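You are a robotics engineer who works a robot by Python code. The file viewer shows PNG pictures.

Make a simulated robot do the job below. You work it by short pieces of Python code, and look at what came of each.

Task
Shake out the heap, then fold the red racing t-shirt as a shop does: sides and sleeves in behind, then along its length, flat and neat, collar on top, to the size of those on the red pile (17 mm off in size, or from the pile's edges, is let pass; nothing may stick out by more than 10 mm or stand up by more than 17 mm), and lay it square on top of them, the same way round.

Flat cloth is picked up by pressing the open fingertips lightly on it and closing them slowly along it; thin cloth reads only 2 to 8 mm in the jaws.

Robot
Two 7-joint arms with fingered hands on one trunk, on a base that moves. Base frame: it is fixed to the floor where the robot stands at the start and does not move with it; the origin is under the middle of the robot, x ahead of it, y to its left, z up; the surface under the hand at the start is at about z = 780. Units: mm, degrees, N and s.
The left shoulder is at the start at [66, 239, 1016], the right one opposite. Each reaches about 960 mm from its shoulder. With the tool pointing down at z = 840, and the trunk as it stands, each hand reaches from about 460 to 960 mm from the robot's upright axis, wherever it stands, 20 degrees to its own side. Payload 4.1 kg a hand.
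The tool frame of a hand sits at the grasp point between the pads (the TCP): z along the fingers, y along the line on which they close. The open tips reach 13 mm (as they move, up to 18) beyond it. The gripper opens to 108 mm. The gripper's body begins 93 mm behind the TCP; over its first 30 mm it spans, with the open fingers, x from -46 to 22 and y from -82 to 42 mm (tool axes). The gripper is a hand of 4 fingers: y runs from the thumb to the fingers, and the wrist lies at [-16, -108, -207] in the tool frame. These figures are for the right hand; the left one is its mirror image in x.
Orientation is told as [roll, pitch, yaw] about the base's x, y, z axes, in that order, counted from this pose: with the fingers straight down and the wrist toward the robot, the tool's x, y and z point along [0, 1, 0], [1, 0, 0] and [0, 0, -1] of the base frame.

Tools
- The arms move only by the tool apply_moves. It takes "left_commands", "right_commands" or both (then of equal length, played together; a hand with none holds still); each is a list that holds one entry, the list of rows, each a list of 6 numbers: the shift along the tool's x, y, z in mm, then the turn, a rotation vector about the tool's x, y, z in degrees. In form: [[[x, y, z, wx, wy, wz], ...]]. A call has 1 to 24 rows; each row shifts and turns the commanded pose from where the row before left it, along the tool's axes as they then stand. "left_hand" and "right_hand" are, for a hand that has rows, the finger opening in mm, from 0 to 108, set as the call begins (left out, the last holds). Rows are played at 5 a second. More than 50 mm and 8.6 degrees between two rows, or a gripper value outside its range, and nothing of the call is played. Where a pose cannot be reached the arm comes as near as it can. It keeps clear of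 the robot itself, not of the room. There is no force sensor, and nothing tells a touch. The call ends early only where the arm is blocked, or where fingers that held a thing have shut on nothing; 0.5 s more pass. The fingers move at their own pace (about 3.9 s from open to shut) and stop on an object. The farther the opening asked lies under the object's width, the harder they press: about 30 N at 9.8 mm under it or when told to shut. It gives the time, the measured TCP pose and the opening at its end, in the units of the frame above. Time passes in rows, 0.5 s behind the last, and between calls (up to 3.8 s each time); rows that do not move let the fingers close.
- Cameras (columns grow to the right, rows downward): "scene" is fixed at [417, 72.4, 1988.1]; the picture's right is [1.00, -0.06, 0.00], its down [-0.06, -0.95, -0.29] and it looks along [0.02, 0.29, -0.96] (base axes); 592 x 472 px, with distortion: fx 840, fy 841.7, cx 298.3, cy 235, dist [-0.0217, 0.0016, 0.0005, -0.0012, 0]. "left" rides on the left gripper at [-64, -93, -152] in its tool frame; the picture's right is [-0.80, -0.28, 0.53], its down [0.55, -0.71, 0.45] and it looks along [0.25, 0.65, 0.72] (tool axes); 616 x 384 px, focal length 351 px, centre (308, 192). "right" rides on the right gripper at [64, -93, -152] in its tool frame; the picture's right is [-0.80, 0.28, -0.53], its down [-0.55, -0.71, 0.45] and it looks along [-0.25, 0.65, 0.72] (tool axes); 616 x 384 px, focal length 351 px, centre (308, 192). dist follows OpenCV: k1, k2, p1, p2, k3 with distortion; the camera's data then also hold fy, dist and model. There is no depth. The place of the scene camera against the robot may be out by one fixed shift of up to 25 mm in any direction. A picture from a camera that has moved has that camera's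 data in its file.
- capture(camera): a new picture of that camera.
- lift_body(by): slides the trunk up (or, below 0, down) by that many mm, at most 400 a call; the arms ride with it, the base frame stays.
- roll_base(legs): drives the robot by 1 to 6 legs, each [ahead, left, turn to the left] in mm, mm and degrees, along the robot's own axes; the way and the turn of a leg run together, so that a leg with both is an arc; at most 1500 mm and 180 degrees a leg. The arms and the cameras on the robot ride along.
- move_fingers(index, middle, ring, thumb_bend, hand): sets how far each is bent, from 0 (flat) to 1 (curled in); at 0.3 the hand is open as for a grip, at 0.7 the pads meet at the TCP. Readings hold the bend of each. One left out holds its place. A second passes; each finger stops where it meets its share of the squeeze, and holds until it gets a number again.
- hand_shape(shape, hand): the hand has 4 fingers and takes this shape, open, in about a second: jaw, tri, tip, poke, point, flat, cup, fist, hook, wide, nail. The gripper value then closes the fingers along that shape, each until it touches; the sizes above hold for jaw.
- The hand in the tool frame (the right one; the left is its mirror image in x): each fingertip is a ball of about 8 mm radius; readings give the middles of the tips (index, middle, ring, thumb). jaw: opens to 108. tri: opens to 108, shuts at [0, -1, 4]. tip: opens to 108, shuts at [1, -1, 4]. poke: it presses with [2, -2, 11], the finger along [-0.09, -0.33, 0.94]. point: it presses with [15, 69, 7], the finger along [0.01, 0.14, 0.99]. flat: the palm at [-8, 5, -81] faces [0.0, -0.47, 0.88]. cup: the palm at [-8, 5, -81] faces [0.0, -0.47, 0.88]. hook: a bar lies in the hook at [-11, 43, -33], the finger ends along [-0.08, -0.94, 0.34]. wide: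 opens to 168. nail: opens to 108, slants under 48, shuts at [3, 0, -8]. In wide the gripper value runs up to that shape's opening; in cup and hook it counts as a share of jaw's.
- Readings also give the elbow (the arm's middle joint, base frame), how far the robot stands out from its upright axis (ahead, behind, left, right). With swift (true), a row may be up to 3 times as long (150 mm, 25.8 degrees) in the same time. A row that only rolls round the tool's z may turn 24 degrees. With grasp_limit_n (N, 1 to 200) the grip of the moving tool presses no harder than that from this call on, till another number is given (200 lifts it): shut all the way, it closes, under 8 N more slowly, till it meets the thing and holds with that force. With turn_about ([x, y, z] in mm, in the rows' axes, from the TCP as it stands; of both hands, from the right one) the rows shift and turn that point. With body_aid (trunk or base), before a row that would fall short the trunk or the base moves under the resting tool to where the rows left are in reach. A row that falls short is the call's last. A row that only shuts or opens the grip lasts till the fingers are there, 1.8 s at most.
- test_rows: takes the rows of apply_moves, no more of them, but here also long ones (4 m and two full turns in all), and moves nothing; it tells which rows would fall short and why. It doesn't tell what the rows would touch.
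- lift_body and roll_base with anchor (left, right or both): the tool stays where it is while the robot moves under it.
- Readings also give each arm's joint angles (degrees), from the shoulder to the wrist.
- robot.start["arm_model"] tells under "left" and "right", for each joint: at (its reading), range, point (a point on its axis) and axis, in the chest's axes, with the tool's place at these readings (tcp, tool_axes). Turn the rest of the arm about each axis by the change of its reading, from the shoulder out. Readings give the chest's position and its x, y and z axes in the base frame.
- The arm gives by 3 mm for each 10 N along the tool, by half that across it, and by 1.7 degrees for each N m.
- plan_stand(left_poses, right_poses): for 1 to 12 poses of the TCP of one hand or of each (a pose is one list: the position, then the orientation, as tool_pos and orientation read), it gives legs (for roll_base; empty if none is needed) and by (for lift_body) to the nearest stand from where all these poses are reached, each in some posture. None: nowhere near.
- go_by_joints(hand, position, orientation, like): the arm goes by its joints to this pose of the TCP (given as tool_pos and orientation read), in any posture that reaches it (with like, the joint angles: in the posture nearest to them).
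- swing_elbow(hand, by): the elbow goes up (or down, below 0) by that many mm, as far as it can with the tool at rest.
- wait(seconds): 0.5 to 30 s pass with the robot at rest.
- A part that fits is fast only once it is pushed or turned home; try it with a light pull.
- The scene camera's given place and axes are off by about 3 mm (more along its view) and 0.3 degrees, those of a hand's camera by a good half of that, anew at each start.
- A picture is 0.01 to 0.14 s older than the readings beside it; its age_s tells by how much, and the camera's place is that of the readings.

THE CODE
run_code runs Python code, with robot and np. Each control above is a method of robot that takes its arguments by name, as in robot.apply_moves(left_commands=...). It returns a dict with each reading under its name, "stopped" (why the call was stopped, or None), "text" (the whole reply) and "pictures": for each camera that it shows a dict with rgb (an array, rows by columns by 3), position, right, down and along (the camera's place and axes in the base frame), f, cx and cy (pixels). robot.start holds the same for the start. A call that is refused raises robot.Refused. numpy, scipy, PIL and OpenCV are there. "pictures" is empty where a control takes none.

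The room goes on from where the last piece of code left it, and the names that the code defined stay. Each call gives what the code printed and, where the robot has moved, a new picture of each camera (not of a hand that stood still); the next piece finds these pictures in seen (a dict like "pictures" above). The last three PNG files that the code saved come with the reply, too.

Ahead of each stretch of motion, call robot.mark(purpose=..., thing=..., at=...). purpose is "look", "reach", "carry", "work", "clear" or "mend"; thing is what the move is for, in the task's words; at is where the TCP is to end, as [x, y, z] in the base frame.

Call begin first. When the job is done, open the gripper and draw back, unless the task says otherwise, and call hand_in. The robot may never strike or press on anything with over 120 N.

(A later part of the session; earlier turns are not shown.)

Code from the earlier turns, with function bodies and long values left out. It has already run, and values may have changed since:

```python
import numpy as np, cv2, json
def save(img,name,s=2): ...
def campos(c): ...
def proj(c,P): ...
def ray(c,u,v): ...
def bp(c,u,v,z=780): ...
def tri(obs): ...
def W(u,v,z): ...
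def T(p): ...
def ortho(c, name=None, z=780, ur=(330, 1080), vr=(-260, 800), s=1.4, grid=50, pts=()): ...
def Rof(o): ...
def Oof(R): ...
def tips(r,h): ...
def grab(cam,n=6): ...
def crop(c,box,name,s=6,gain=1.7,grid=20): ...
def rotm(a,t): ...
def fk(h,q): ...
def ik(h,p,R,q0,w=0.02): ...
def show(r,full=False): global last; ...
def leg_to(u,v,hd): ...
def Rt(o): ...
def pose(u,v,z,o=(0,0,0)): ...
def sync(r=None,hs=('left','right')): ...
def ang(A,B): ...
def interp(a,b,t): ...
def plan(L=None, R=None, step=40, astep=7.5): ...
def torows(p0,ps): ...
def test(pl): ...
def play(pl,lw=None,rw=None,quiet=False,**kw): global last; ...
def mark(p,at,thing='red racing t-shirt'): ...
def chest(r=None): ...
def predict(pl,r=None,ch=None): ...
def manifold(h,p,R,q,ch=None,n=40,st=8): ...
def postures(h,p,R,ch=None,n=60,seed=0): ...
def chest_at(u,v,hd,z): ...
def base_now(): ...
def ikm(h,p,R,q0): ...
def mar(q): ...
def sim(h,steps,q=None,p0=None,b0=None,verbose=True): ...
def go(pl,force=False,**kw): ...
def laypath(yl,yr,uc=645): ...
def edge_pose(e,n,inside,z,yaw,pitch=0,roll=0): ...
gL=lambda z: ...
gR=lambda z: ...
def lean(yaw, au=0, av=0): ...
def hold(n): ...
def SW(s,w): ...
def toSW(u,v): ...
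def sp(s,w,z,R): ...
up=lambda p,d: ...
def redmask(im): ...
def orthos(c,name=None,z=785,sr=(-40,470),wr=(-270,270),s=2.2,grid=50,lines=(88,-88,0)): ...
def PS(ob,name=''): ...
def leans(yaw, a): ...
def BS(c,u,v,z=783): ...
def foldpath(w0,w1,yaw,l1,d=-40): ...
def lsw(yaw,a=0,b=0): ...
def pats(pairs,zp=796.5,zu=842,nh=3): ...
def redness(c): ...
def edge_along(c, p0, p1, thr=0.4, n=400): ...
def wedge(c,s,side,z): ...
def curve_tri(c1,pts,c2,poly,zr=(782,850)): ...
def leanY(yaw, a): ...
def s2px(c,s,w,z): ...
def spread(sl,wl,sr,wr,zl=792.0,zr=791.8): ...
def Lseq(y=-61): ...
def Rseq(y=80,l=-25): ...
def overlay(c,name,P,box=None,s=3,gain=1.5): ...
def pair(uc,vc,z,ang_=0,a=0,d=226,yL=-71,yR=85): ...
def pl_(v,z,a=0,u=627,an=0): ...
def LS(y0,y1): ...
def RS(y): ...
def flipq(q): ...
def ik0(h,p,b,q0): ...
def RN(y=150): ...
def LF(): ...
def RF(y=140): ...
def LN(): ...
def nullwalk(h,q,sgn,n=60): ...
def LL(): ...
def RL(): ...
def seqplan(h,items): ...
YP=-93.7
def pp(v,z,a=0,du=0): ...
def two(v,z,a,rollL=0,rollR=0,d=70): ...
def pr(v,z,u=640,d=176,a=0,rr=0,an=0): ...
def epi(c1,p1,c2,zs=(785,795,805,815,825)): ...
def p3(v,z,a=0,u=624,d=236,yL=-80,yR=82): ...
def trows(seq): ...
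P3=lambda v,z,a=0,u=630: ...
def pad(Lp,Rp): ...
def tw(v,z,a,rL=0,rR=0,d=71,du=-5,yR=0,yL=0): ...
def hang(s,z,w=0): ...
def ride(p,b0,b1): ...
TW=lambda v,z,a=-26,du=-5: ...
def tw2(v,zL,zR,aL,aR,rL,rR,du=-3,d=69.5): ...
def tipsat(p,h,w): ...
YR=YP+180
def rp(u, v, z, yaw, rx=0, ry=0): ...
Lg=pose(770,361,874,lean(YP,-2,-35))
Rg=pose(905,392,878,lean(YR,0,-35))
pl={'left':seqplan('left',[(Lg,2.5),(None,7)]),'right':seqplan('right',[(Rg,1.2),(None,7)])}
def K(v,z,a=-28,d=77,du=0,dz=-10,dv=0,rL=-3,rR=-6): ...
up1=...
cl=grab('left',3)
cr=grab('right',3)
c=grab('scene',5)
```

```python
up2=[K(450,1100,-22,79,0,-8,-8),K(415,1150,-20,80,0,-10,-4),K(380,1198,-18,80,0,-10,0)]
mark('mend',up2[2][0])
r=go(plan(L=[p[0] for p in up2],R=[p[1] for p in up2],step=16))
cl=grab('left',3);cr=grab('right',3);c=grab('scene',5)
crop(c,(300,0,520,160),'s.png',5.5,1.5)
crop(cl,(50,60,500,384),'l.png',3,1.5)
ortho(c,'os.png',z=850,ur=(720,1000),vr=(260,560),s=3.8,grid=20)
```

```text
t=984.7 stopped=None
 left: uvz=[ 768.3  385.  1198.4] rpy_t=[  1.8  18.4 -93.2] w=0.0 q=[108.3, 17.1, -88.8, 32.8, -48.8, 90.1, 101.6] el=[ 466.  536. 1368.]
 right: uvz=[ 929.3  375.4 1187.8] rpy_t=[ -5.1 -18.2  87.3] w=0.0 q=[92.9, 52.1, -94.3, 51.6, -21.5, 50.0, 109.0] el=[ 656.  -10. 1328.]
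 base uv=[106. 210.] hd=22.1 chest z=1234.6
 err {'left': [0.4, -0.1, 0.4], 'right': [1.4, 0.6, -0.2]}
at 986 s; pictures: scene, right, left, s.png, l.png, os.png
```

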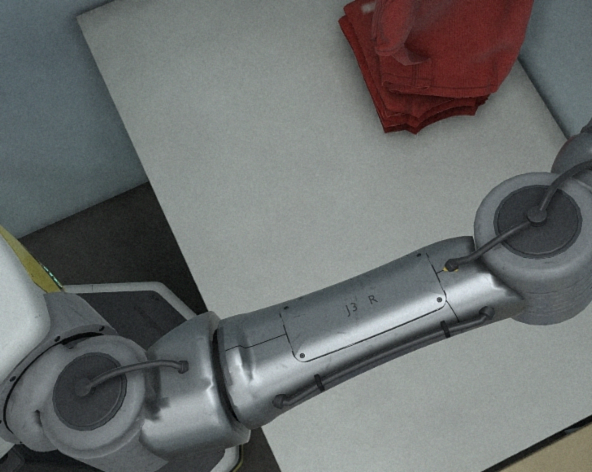

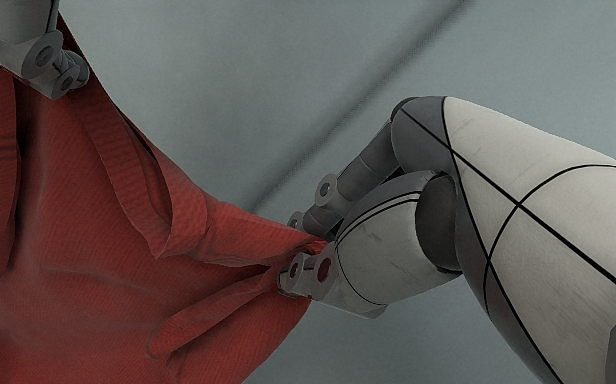

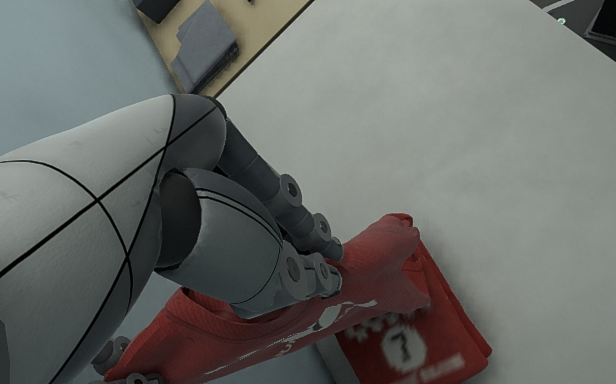

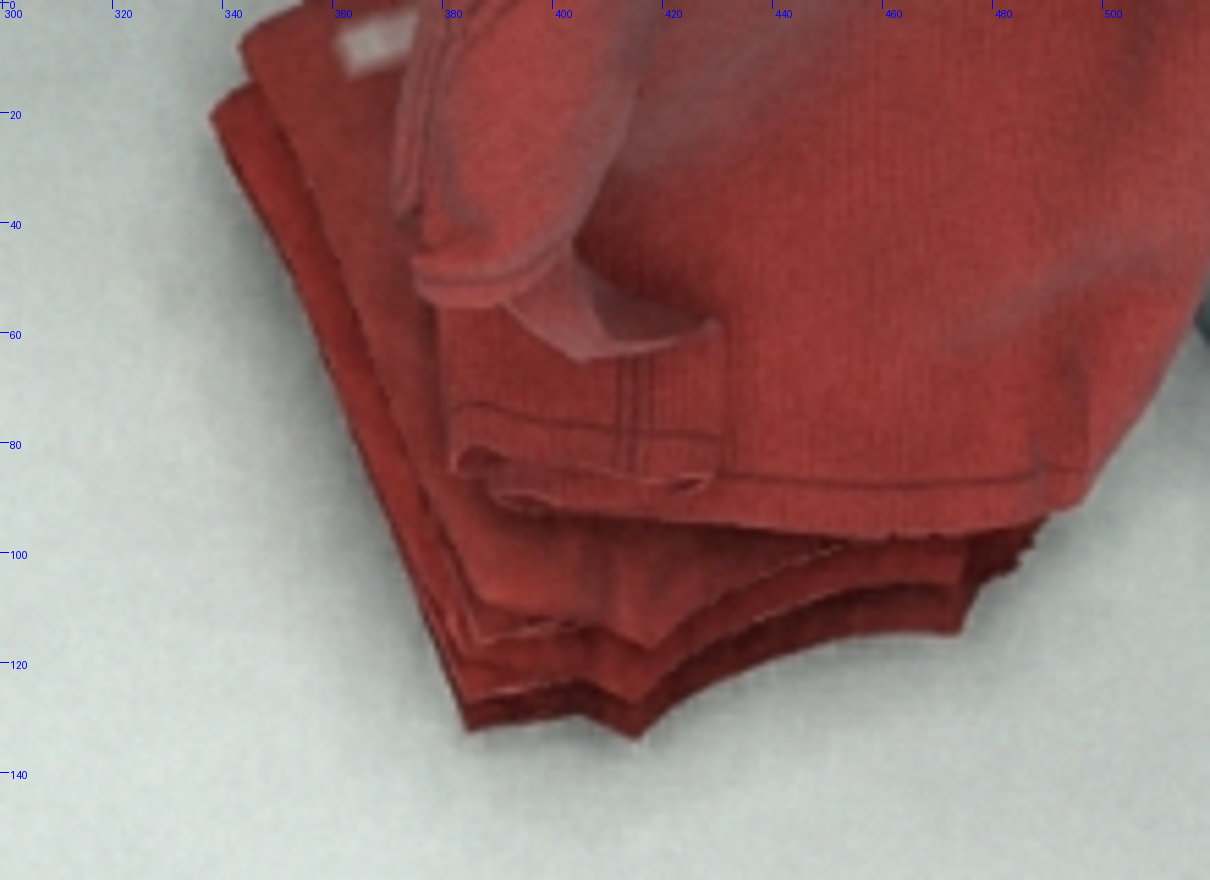

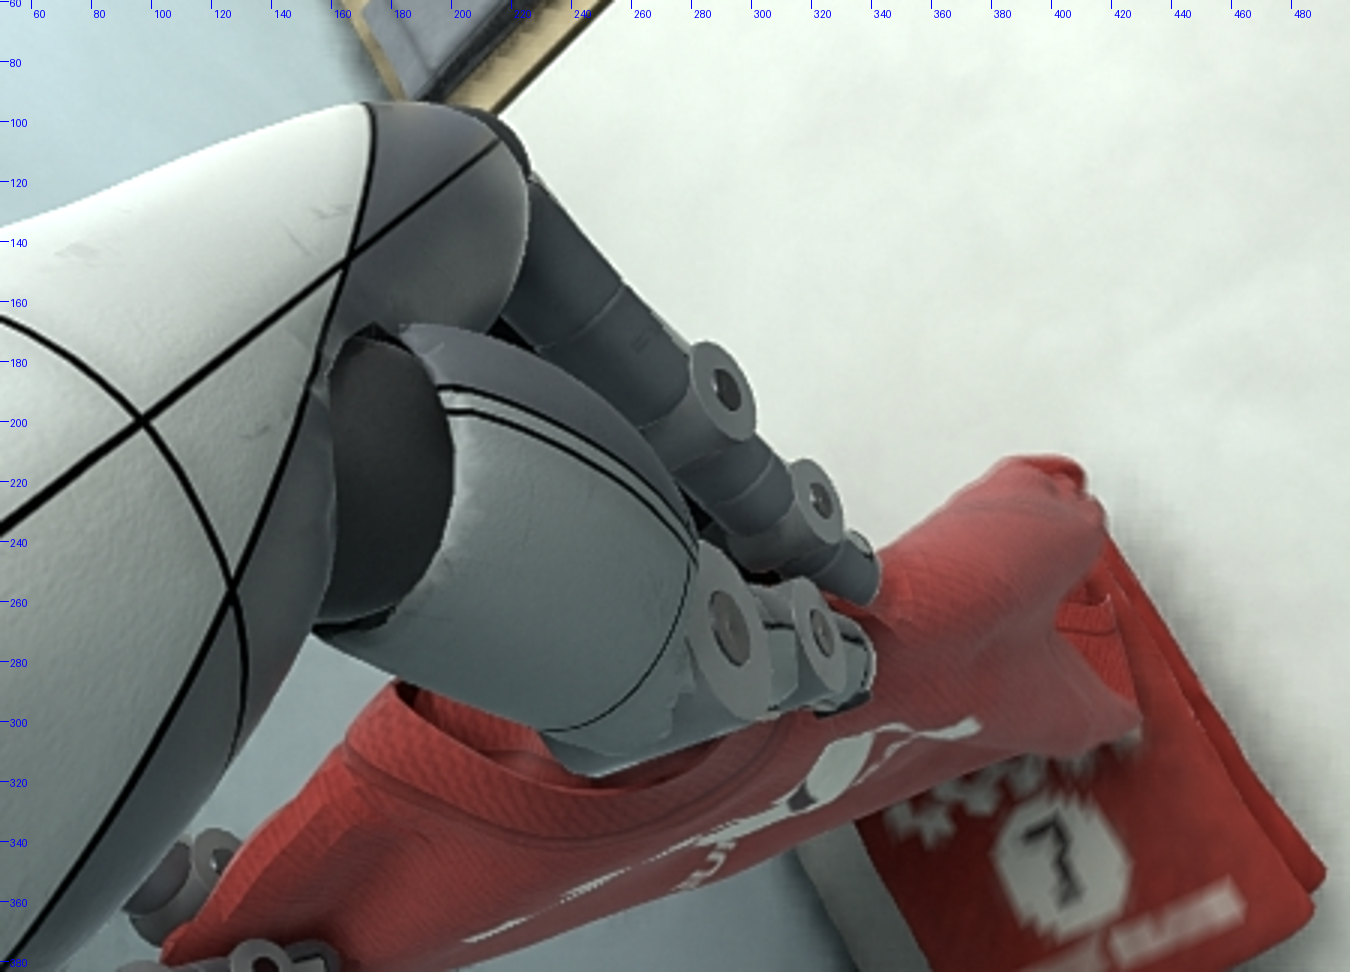

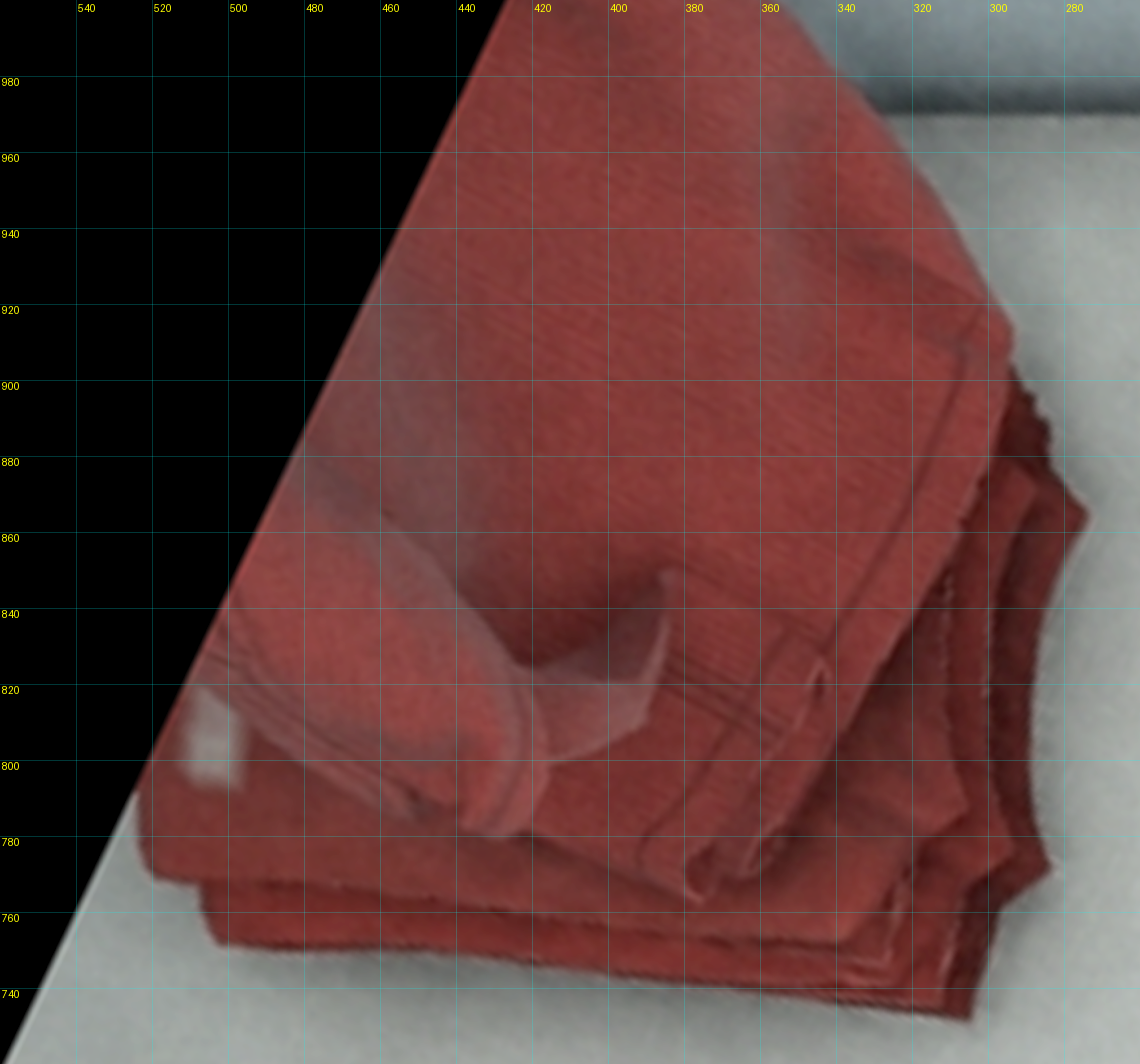

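```python
c=grab('scene',12);cr=grab('right',8)
crop(c,(400,0,560,130),'s.png',8,1.8)
crop(cr,(0,0,400,384),'r.png',3,1.8)
for z in (840,860,880,900,940): print(z,[T(bp(c,x,y,z)).round(0)[:2].tolist() for x,y in ((382,85),(390,91),(428,86),(460,97),(487,93),(496,91),(520,50),(535,0))])
```

```text
840 [[767.0, 380.0], [773.0, 366.0], [829.0, 348.0], [864.0, 312.0], [905.0, 300.0], [919.0, 297.0], [987.0, 342.0], [1052.0, 409.0]]
860 [[760.0, 372.0], [767.0, 358.0], [822.0, 341.0], [856.0, 304.0], [896.0, 293.0], [910.0, 290.0], [976.0, 334.0], [1041.0, 400.0]]
880 [[754.0, 363.0], [760.0, 350.0], [814.0, 333.0], [848.0, 297.0], [887.0, 286.0], [901.0, 283.0], [966.0, 327.0], [1030.0, 391.0]]
900 [[748.0, 355.0], [754.0, 342.0], [807.0, 325.0], [840.0, 290.0], [878.0, 279.0], [892.0, 276.0], [956.0, 319.0], [1018.0, 382.0]]
940 [[735.0, 338.0], [741.0, 326.0], [792.0, 310.0], [824.0, 276.0], [861.0, 265.0], [874.0, 263.0], [936.0, 304.0], [996.0, 365.0]]
at 986 s; pictures: s.png, r.png
```

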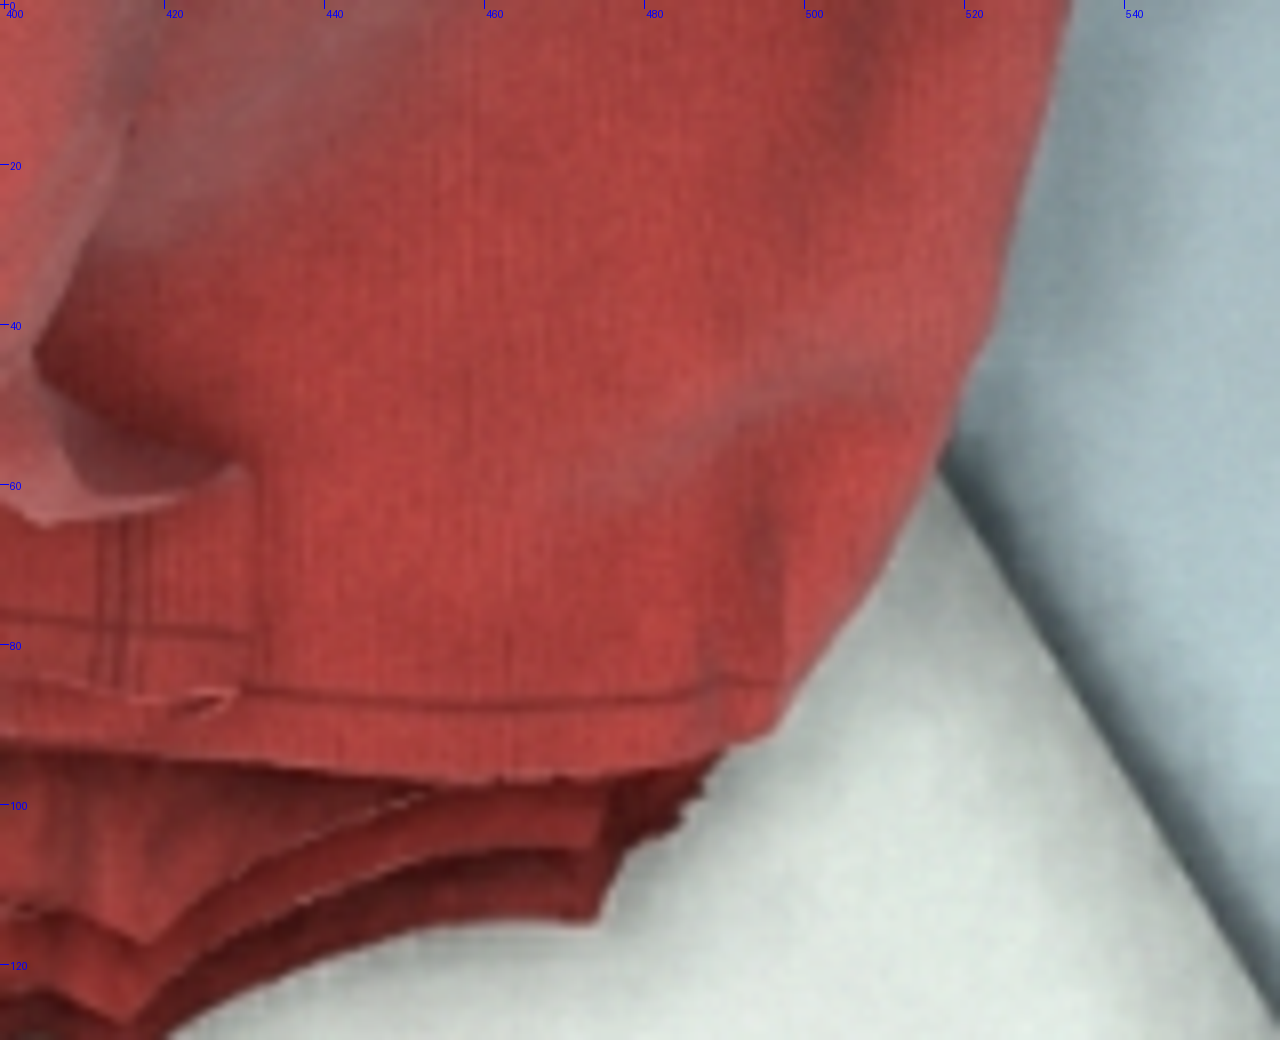

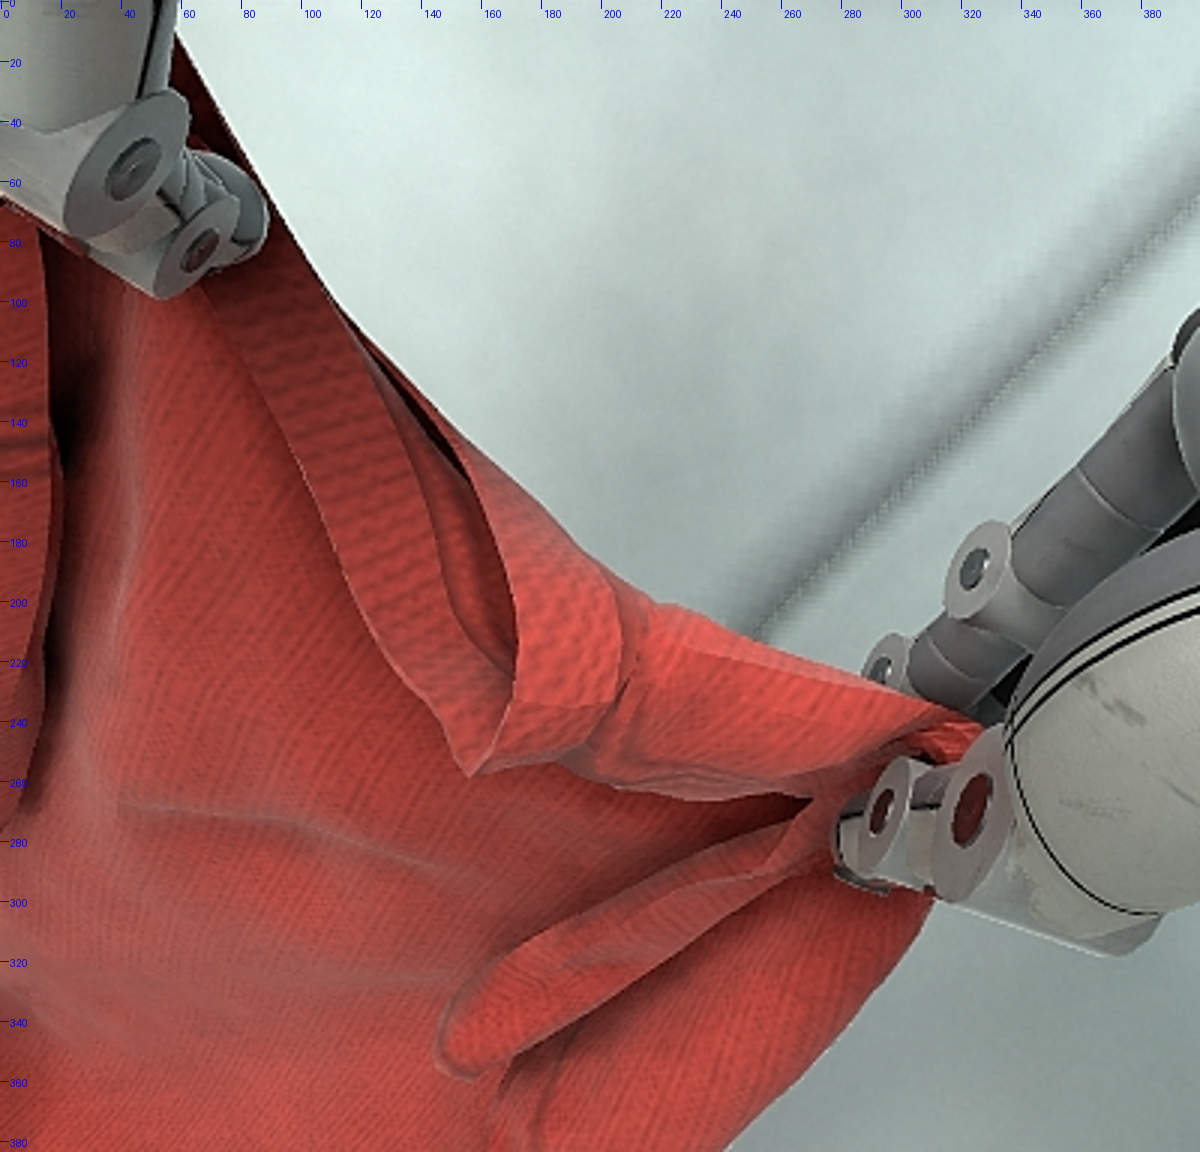

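```python
SO=np.array([725.,-135.]);SA=-3.7;yl=-93.7;yf=86.3
def G(s,z,a=-18,d=80,w=0,ds=0,dz=0,rL=-3,rR=-5,yL=0,yR=0):
    return sp(s,w-d,z,lsw(yl+yL,a,rL)),sp(s+ds,w+d,z+dz,lsw(yf+yR,a,rR))
b0=base_now();bT=np.array([95,60,17,b0[3]])
A1=K(368,1243,-16,80,-35,-10,0)
A2=tuple(ride(p,b0,bT) for p in A1);print([T(p[0]).round(0) for p in A2])
lay=[G(150,1225,-14,dz=-10),G(-20,1190,-12,dz=-10),G(-5,1160,-10,dz=-10),G(40,1115,-8,dz=-10),G(200,965,-3,dz=-5,ds=-5),G(330,848,0,ds=-9),G(372,806,0,ds=-10)]
fold=[G(355,850,-3,ds=-10),G(300,930,-10,ds=-10),G(210,975,-18,ds=-5),G(100,935,-26),G(20,850,-33,ds=10),G(0,810,-35,ds=10)]
for i,h in enumerate(('left','right')):
    sim(h,[(A1[i],None),(A2[i],bT)]+[(p[i],None) for p in lay+fold])
```

```text
[array([ 733.,  167., 1243.]), array([ 891.,  142., 1233.])]
  l [ 732.  373. 1243.] q [110.  22. -86.  41. -47.  90. 106.] el [ 450.  556. 1394.] vmax 556 marg 25 err 0.0
  l [ 733.  167. 1243.] q [110.  22. -86.  41. -47.  90. 106.] el [ 468.  374. 1394.] vmax 520 marg 25 err 0.0
  l [ 655.   20. 1225.] q [114.  18. -84.  60. -48.  74. 131.] el [ 466.  340. 1412.] vmax 373 marg 29 err 0.0
  l [ 644. -150. 1190.] q [119.  -6. -84.  36. -45.  72. 131.] el [ 459.  181. 1372.] vmax 305 marg 17 err 0.0
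  l [ 645. -135. 1160.] q [115.  -2. -85.  45. -47.  67. 132.] el [ 473.  214. 1361.] vmax 214 marg 21 err 0.0
  l [ 648.  -90. 1115.] q [108.   5. -86.  56. -50.  60. 133.] el [ 487.  274. 1342.] vmax 274 marg 28 err 0.0
  l [658.  70. 965.] q [ 87.  22. -90.  73. -57.  49. 121.] el [ 478.  431. 1241.] vmax 431 marg 31 err 0.0
  l [666. 199. 848.] q [ 71.  31. -88.  67. -56.  51.  99.] el [ 428.  505. 1151.] vmax 505 marg 48 err 0.0
  l [669. 241. 806.] q [ 66.  31. -88.  62. -54.  52.  91.] el [ 413.  513. 1124.] vmax 513 marg 54 err 0.0
  l [668. 224. 850.] q [ 72.  32. -89.  68. -57.  52.  99.] el [ 427.  513. 1162.] vmax 513 marg 55 err 0.0
  l [665. 170. 930.] q [ 85.  30. -93.  74. -61.  53. 116.] el [ 458.  478. 1239.] vmax 499 marg 53 err 0.0
  l [659.  80. 975.] q [ 96.  18. -95.  70. -62.  56. 130.] el [ 488.  386. 1291.] vmax 435 marg 41 err 0.0
  l [652. -30. 935.] q [100.  -3. -99.  52. -63.  60. 135.] el [ 493.  248. 1267.] vmax 343 marg 20 err 0.0
  l [ 646. -110.  850.] q [ 92. -23. -97.  26. -73.  65. 132.] el [ 450.  141. 1181.] vmax 207 marg 0 err 15.7
  l [ 645. -130.  810.] q [ 86. -23. -92.  29. -86.  63. 136.] el [ 447.  148. 1155.] vmax 148 marg 0 err 42.2
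  r [ 892.  363. 1233.] q [ 98.  56. -96.  58. -24.  50. 116.] el [ 642.  -31. 1363.] vmax -31 marg 51 err 0.0
  r [ 891.  142. 1233.] q [ 98.  56. -96.  58. -24.  50. 116.] el [ 607. -227. 1363.] vmax -64 marg 51 err 0.0
  r [ 815.   10. 1215.] q [ 95.  77. -95.  80. -27.  53. 111.] el [ 544. -356. 1366.] vmax -264 marg 51 err 0.0
  r [ 804. -160. 1180.] q [ 87.  91. -95.  78. -23.  64.  95.] el [ 480. -428. 1351.] vmax -378 marg 51 err 0.0
  r [ 805. -145. 1150.] q [ 86.  90. -96.  80. -25.  60.  96.] el [ 488. -423. 1346.] vmax -423 marg 51 err 0.0
  r [ 807. -100. 1105.] q [ 85.  85. -97.  83. -28.  53.  98.] el [ 511. -405. 1335.] vmax -405 marg 50 err 0.0
  r [817.  54. 960.] q [  81.   63. -103.   79.  -34.   34.  106.] el [ 598. -297. 1277.] vmax -297 marg 44 err 0.0
  r [826. 180. 848.] q [  77.   39. -107.   59.  -32.   29.  108.] el [ 629. -165. 1199.] vmax -165 marg 40 err 0.0
  r [828. 221. 806.] q [  74.   30. -106.   48.  -30.   30.  105.] el [ 621. -116. 1157.] vmax -116 marg 41 err 0.0
  r [827. 204. 850.] q [  76.   37. -104.   57.  -31.   29.  106.] el [ 628. -155. 1186.] vmax -155 marg 43 err 0.0
  r [824. 149. 930.] q [ 75.  52. -97.  72. -30.  29. 103.] el [ 618. -243. 1223.] vmax -201 marg 46 err 0.0
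  r [818.  64. 975.] q [ 67.  65. -86.  81. -25.  33.  93.] el [ 578. -334. 1221.] vmax -291 marg 55 err 0.0
  r [811. -40. 935.] q [ 48.  71. -73.  79. -14.  42.  72.] el [ 525. -395. 1172.] vmax -359 marg 63 err 0.0
  r [ 807. -110.  850.] q [ 36.  65. -68.  64.  -5.  56.  55.] el [ 500. -396. 1106.] vmax -396 marg 59 err 0.0
  r [ 805. -130.  810.] q [ 34.  60. -68.  54.  -2.  63.  50.] el [ 499. -379. 1076.] vmax -379 marg 52 err 0.0
at 986 s; pictures: none, as the robot has not moved
```

```python
fold=[G(355,850,-3,ds=-10),G(300,930,-10,ds=-10),G(210,975,-16,ds=-5),G(100,935,-22),G(20,850,-28,ds=10),G(-5,810,-30,ds=10)]
for bt in [(95,40,10),(95,20,8),(100,20,2),(100,0,8),(100,40,0)]:
    bT=np.array([*bt,b0[3]]);A2=tuple(ride(p,b0,bT) for p in A1);o=[]
    for i,h in enumerate(('left','right')):
        q,res=sim(h,[(A1[i],None),(A2[i],bT)]+[(p[i],None) for p in lay+fold],verbose=False)
        res=np.array(res);o.append((res[:,0].max().round(1),res[:,1].max().round(),res[:,2].round().astype(int).tolist()))
    print(bt,[T(p[0]).round(0).tolist() for p in A2]);print('  ',o[0]);print('  ',o[1])
```

```text
(95, 40, 10) [[741.0, 69.0, 1243.0], [895.0, 25.0, 1233.0]]
   (np.float64(0.0), np.float64(556.0), [25, 25, 35, 31, 33, 33, 34, 53, 61, 59, 53, 39, 31, 15, 5])
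   (np.float64(0.0), np.float64(-31.0), [51, 51, 52, 52, 52, 51, 45, 41, 26, 41, 46, 53, 61, 58, 49])
(95, 20, 8) [[742.0, 26.0, 1243.0], [894.0, -23.0, 1233.0]]
   (np.float64(0.0), np.float64(556.0), [25, 25, 35, 31, 31, 32, 33, 54, 62, 60, 54, 39, 29, 21, 12])
   (np.float64(0.2), np.float64(-31.0), [51, 51, 52, 53, 52, 51, 45, 36, 10, 27, 31, 39, 45, 53, 52])
(100, 20, 2) [[744.0, -42.0, 1243.0], [890.0, -106.0, 1233.0]]
   (np.float64(0.0), np.float64(556.0), [25, 25, 32, 26, 26, 27, 28, 51, 63, 60, 51, 34, 23, 22, 22])
   (np.float64(15.2), np.float64(-31.0), [51, 50, 52, 52, 53, 51, 45, 21, 0, 9, 18, 27, 32, 38, 39])
(100, 0, 8) [[747.0, 6.0, 1243.0], [899.0, -43.0, 1233.0]]
   (np.float64(0.0), np.float64(556.0), [25, 25, 35, 30, 30, 32, 33, 55, 63, 61, 56, 39, 29, 24, 17])
   (np.float64(1.9), np.float64(-31.0), [51, 51, 52, 53, 52, 50, 44, 34, 0, 14, 21, 29, 35, 42, 45])
(100, 40, 0) [[741.0, -44.0, 1243.0], [885.0, -114.0, 1233.0]]
   (np.float64(0.0), np.float64(556.0), [25, 25, 30, 25, 24, 25, 26, 48, 63, 58, 48, 31, 21, 20, 21])
   (np.float64(14.9), np.float64(-31.0), [51, 50, 51, 50, 53, 51, 45, 21, 0, 8, 18, 27, 31, 36, 36])
at 986 s; pictures: none, as the robot has not moved
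```

```python
bT=np.array([95,35,10,b0[3]]);A2=tuple(ride(p,b0,bT) for p in A1)
mark('mend',A2[0])
r=go(plan(L=[K(374,1222,-17,80,-10,-10,0)[0],A1[0]],R=[K(374,1222,-17,80,-10,-10,0)[1],A1[1]],step=12),quiet=True)
r=robot.roll_base(legs=[leg_to(*bT[:3])]);show(r);sync()
c=grab('scene',3);cl=grab('left',2);cr=grab('right',2)
crop(c,(200,0,592,472),'s.png',2.5,1.4)
crop(cl,(50,60,550,384),'l.png',2.4,1.5)
```

```text
t=990.5 stopped=None
 left: uvz=[ 741.1   63.5 1242.8] rpy_t=[   2.1   16.3 -105.3] w=0.0 q=[110.8, 23.7, -85.5, 44.9, -47.8, 88.9, 108.6] el=[ 503.  313. 1399.]
 right: uvz=[ 896.7   19.7 1232.8] rpy_t=[ -5.  -16.3  75.1] w=0.0 q=[98.8, 57.6, -96.1, 60.8, -25.4, 49.4, 116.7] el=[ 568. -320. 1368.]
 base uv=[96. 39.] hd=10.3 chest z=1234.6
at 995 s; pictures: scene, right, left, s.png, l.png
```

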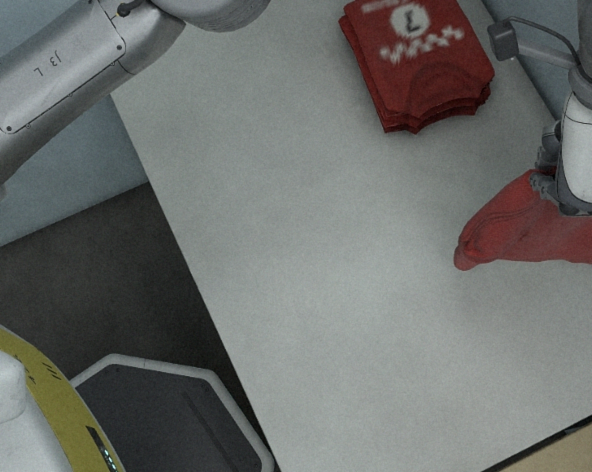

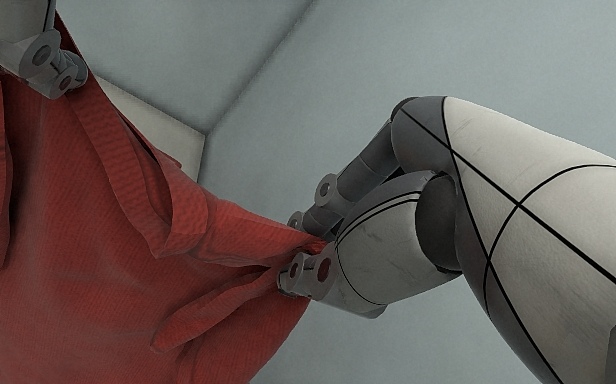

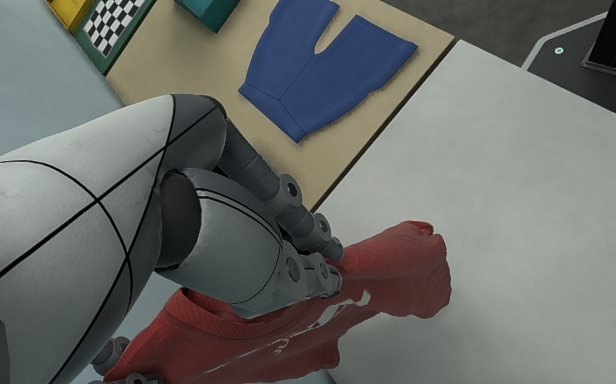

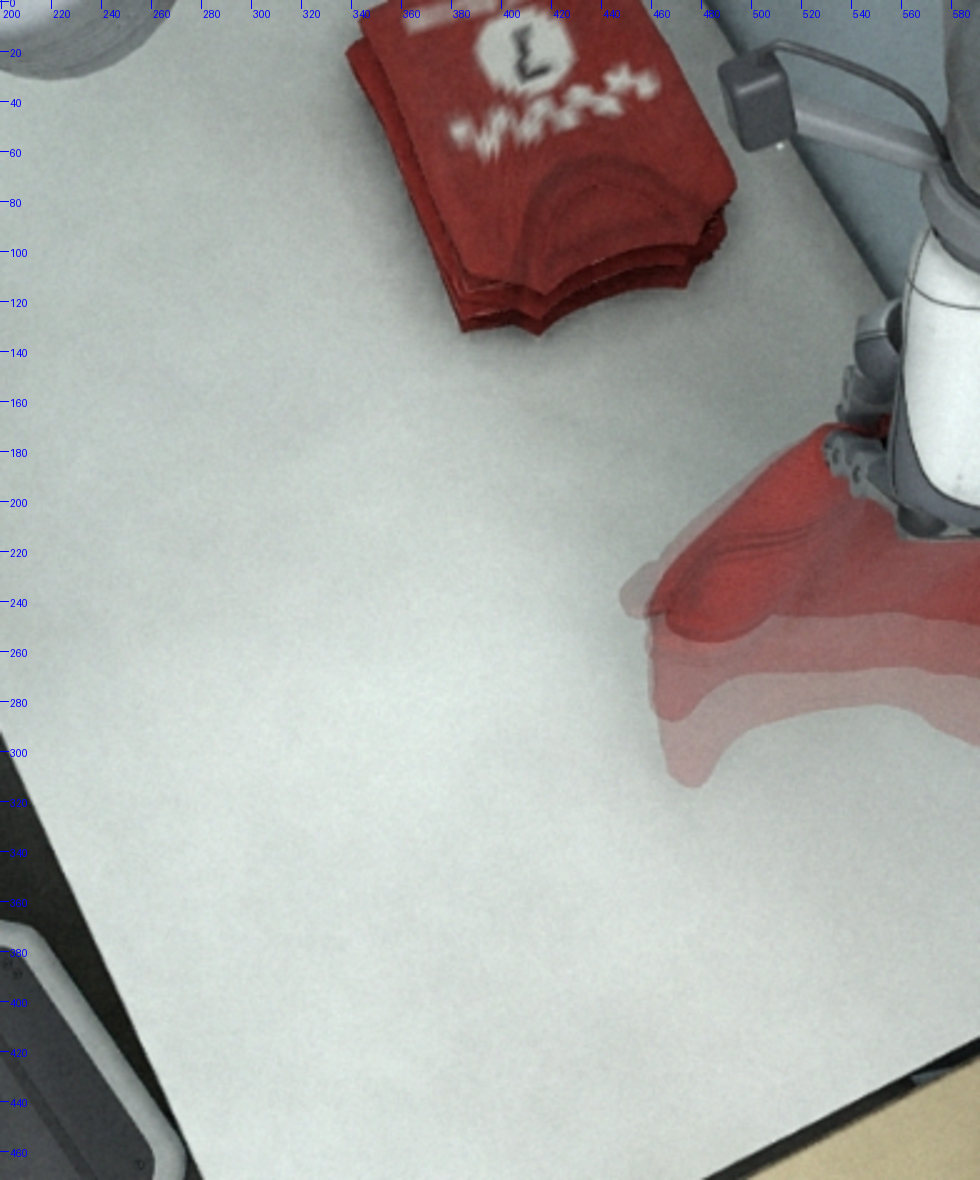

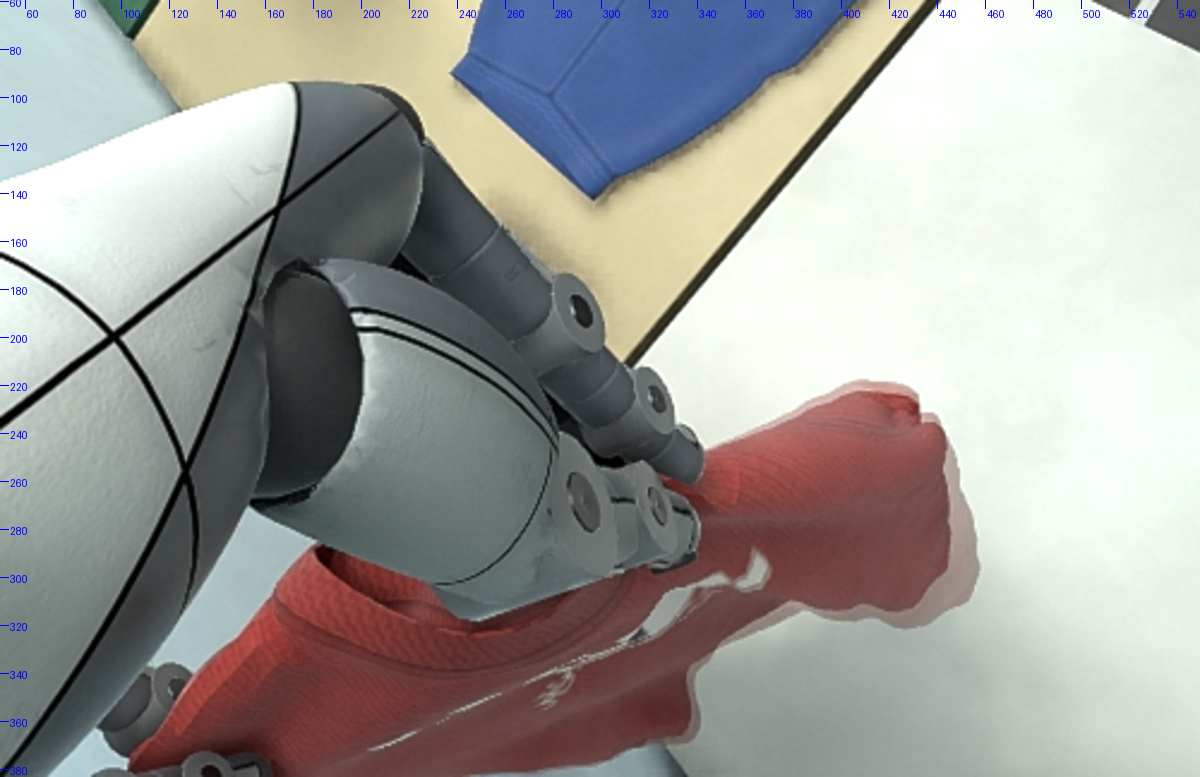

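```python
st=[G(100,1228,-14,dz=-10,w=35),G(10,1205,-12,dz=-10,w=5),G(-15,1195,-12,dz=-10)]
mark('mend',st[-1][0])
r=go(plan(L=[p[0] for p in st],R=[p[1] for p in st],step=[20,16,8]))
c=grab('scene',1);cl=grab('left',1);cr=grab('right',1)
crop(c,(300,150,592,472),'s.png',3.5,1.4)
crop(cl,(50,60,550,384),'l.png',2.4,1.5)
```

```text
t=999.6 stopped=None
 left: uvz=[ 644.2 -144.7 1195.2] rpy_t=[  3.3  11.8 -93.3] w=0.0 q=[115.5, 10.7, -85.0, 56.9, -49.8, 66.9, 140.5] el=[ 500.  220. 1400.]
 right: uvz=[ 804.4 -155.8 1185.4] rpy_t=[ -4.9 -12.1  86.9] w=0.0 q=[89.5, 79.6, -91.7, 76.6, -26.2, 62.3, 100.3] el=[ 486. -447. 1349.]
 base uv=[96. 39.] hd=10.3 chest z=1234.6
 err {'left': [0.0, 0.1, 0.2], 'right': [0.6, -0.7, 0.4]}
at 1001 s; pictures: scene, right, left, s.png, l.png
```

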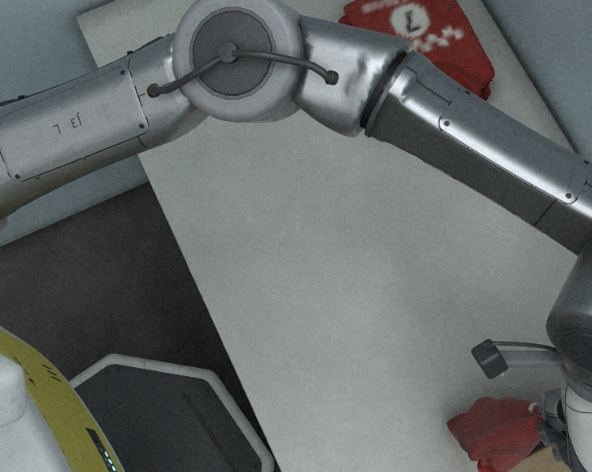

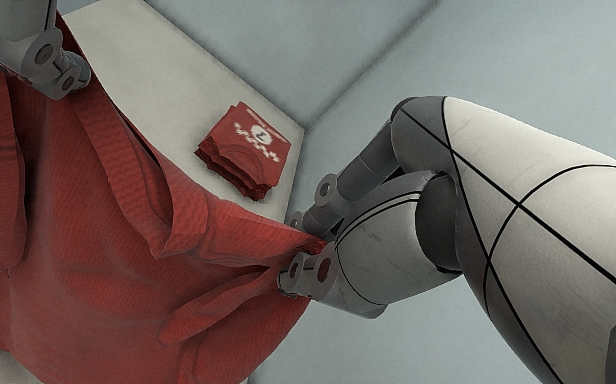

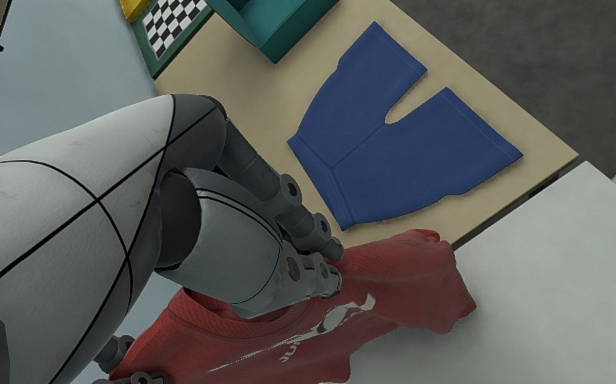

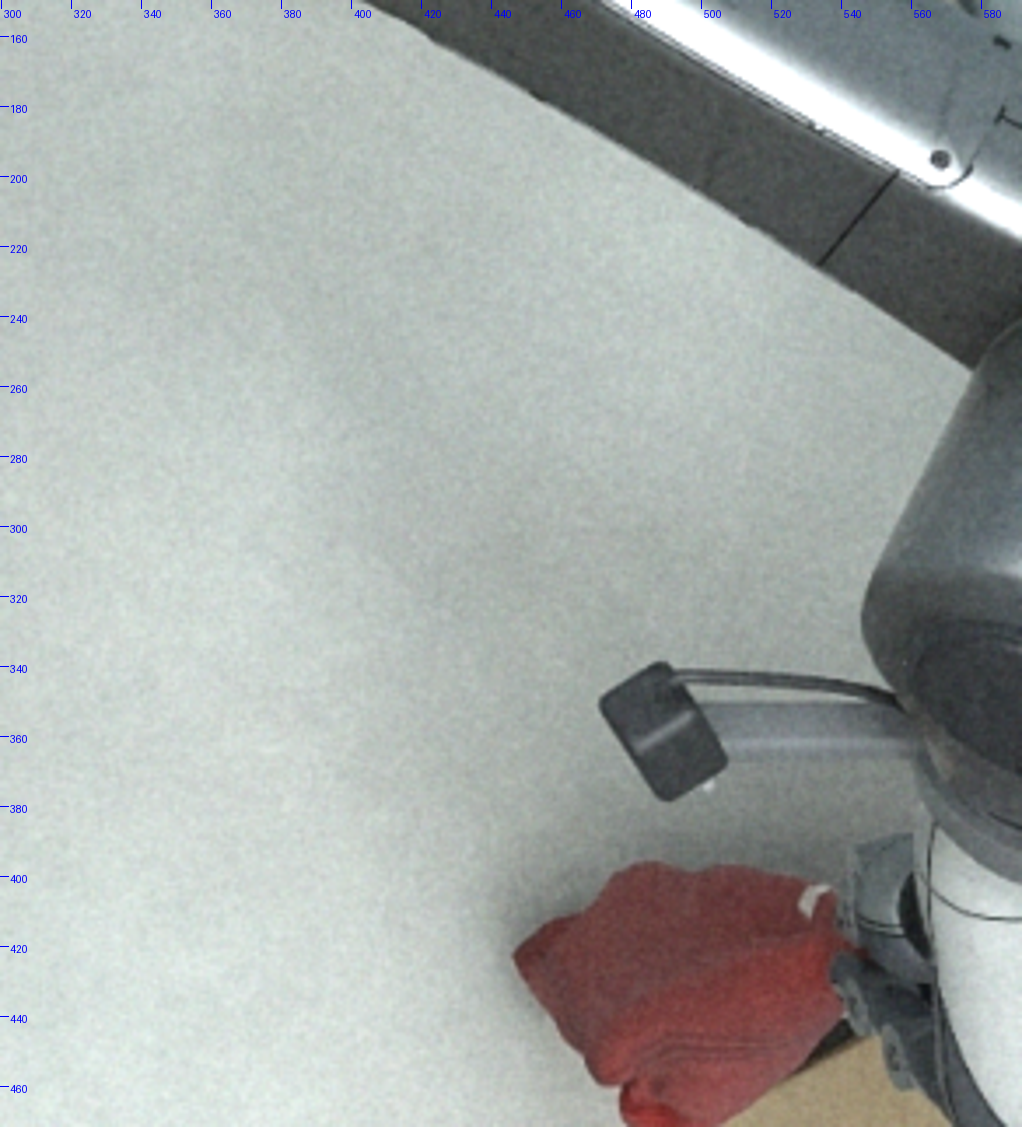

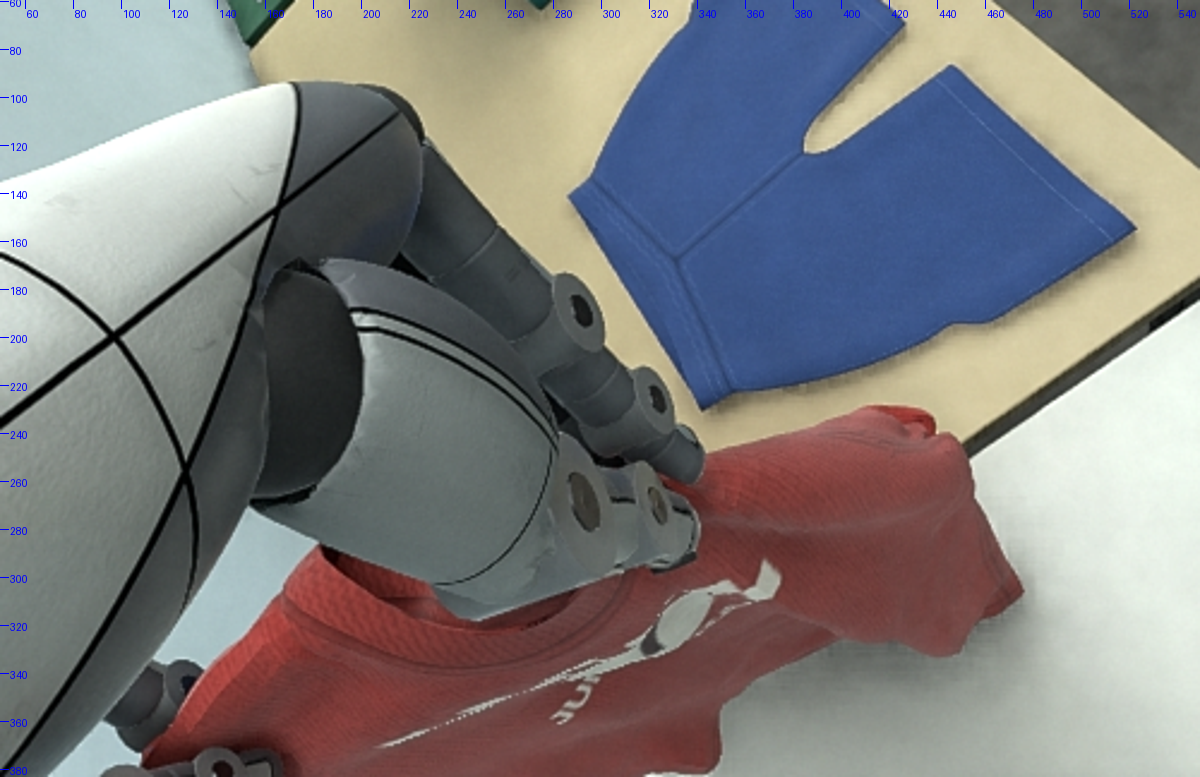

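```python
c=grab('scene',3);cl=grab('left',3)
crop(c,(420,380,560,472),'s.png',8,1.5);crop(cl,(300,200,500,384),'l.png',6,1.6)
PS([(c,447,423),(cl,475,306)],'corner');PS([(c,485,397),(cl,445,332)],'bulge');PS([(c,482,468),(cl,430,230)],'cuff')
print(T(bp(cl,342,230,780)).round(0),T(bp(cl,452,249,780)).round(0),T(bp(cl,522,155,780)).round(0))
```

```text
corner [ 22.  -98.8] [ 627.8 -106.6  792.1] [[1.5, 1.1], [1.7, 1.0]]
bulge [ 34.8 -69.3] [658.1 -95.8 931.7] [[-0.1, -0.1], [-0.2, -0.1]]
cuff [ -37.  -128.6] [ 594.3 -163.6 1040.5] [[3.0, 0.4], [3.8, -0.1]]
[ 740. -328.  780.] [ 606. -192.  780.] [ 441. -247.  780.]
at 1001 s; pictures: s.png, l.png
```

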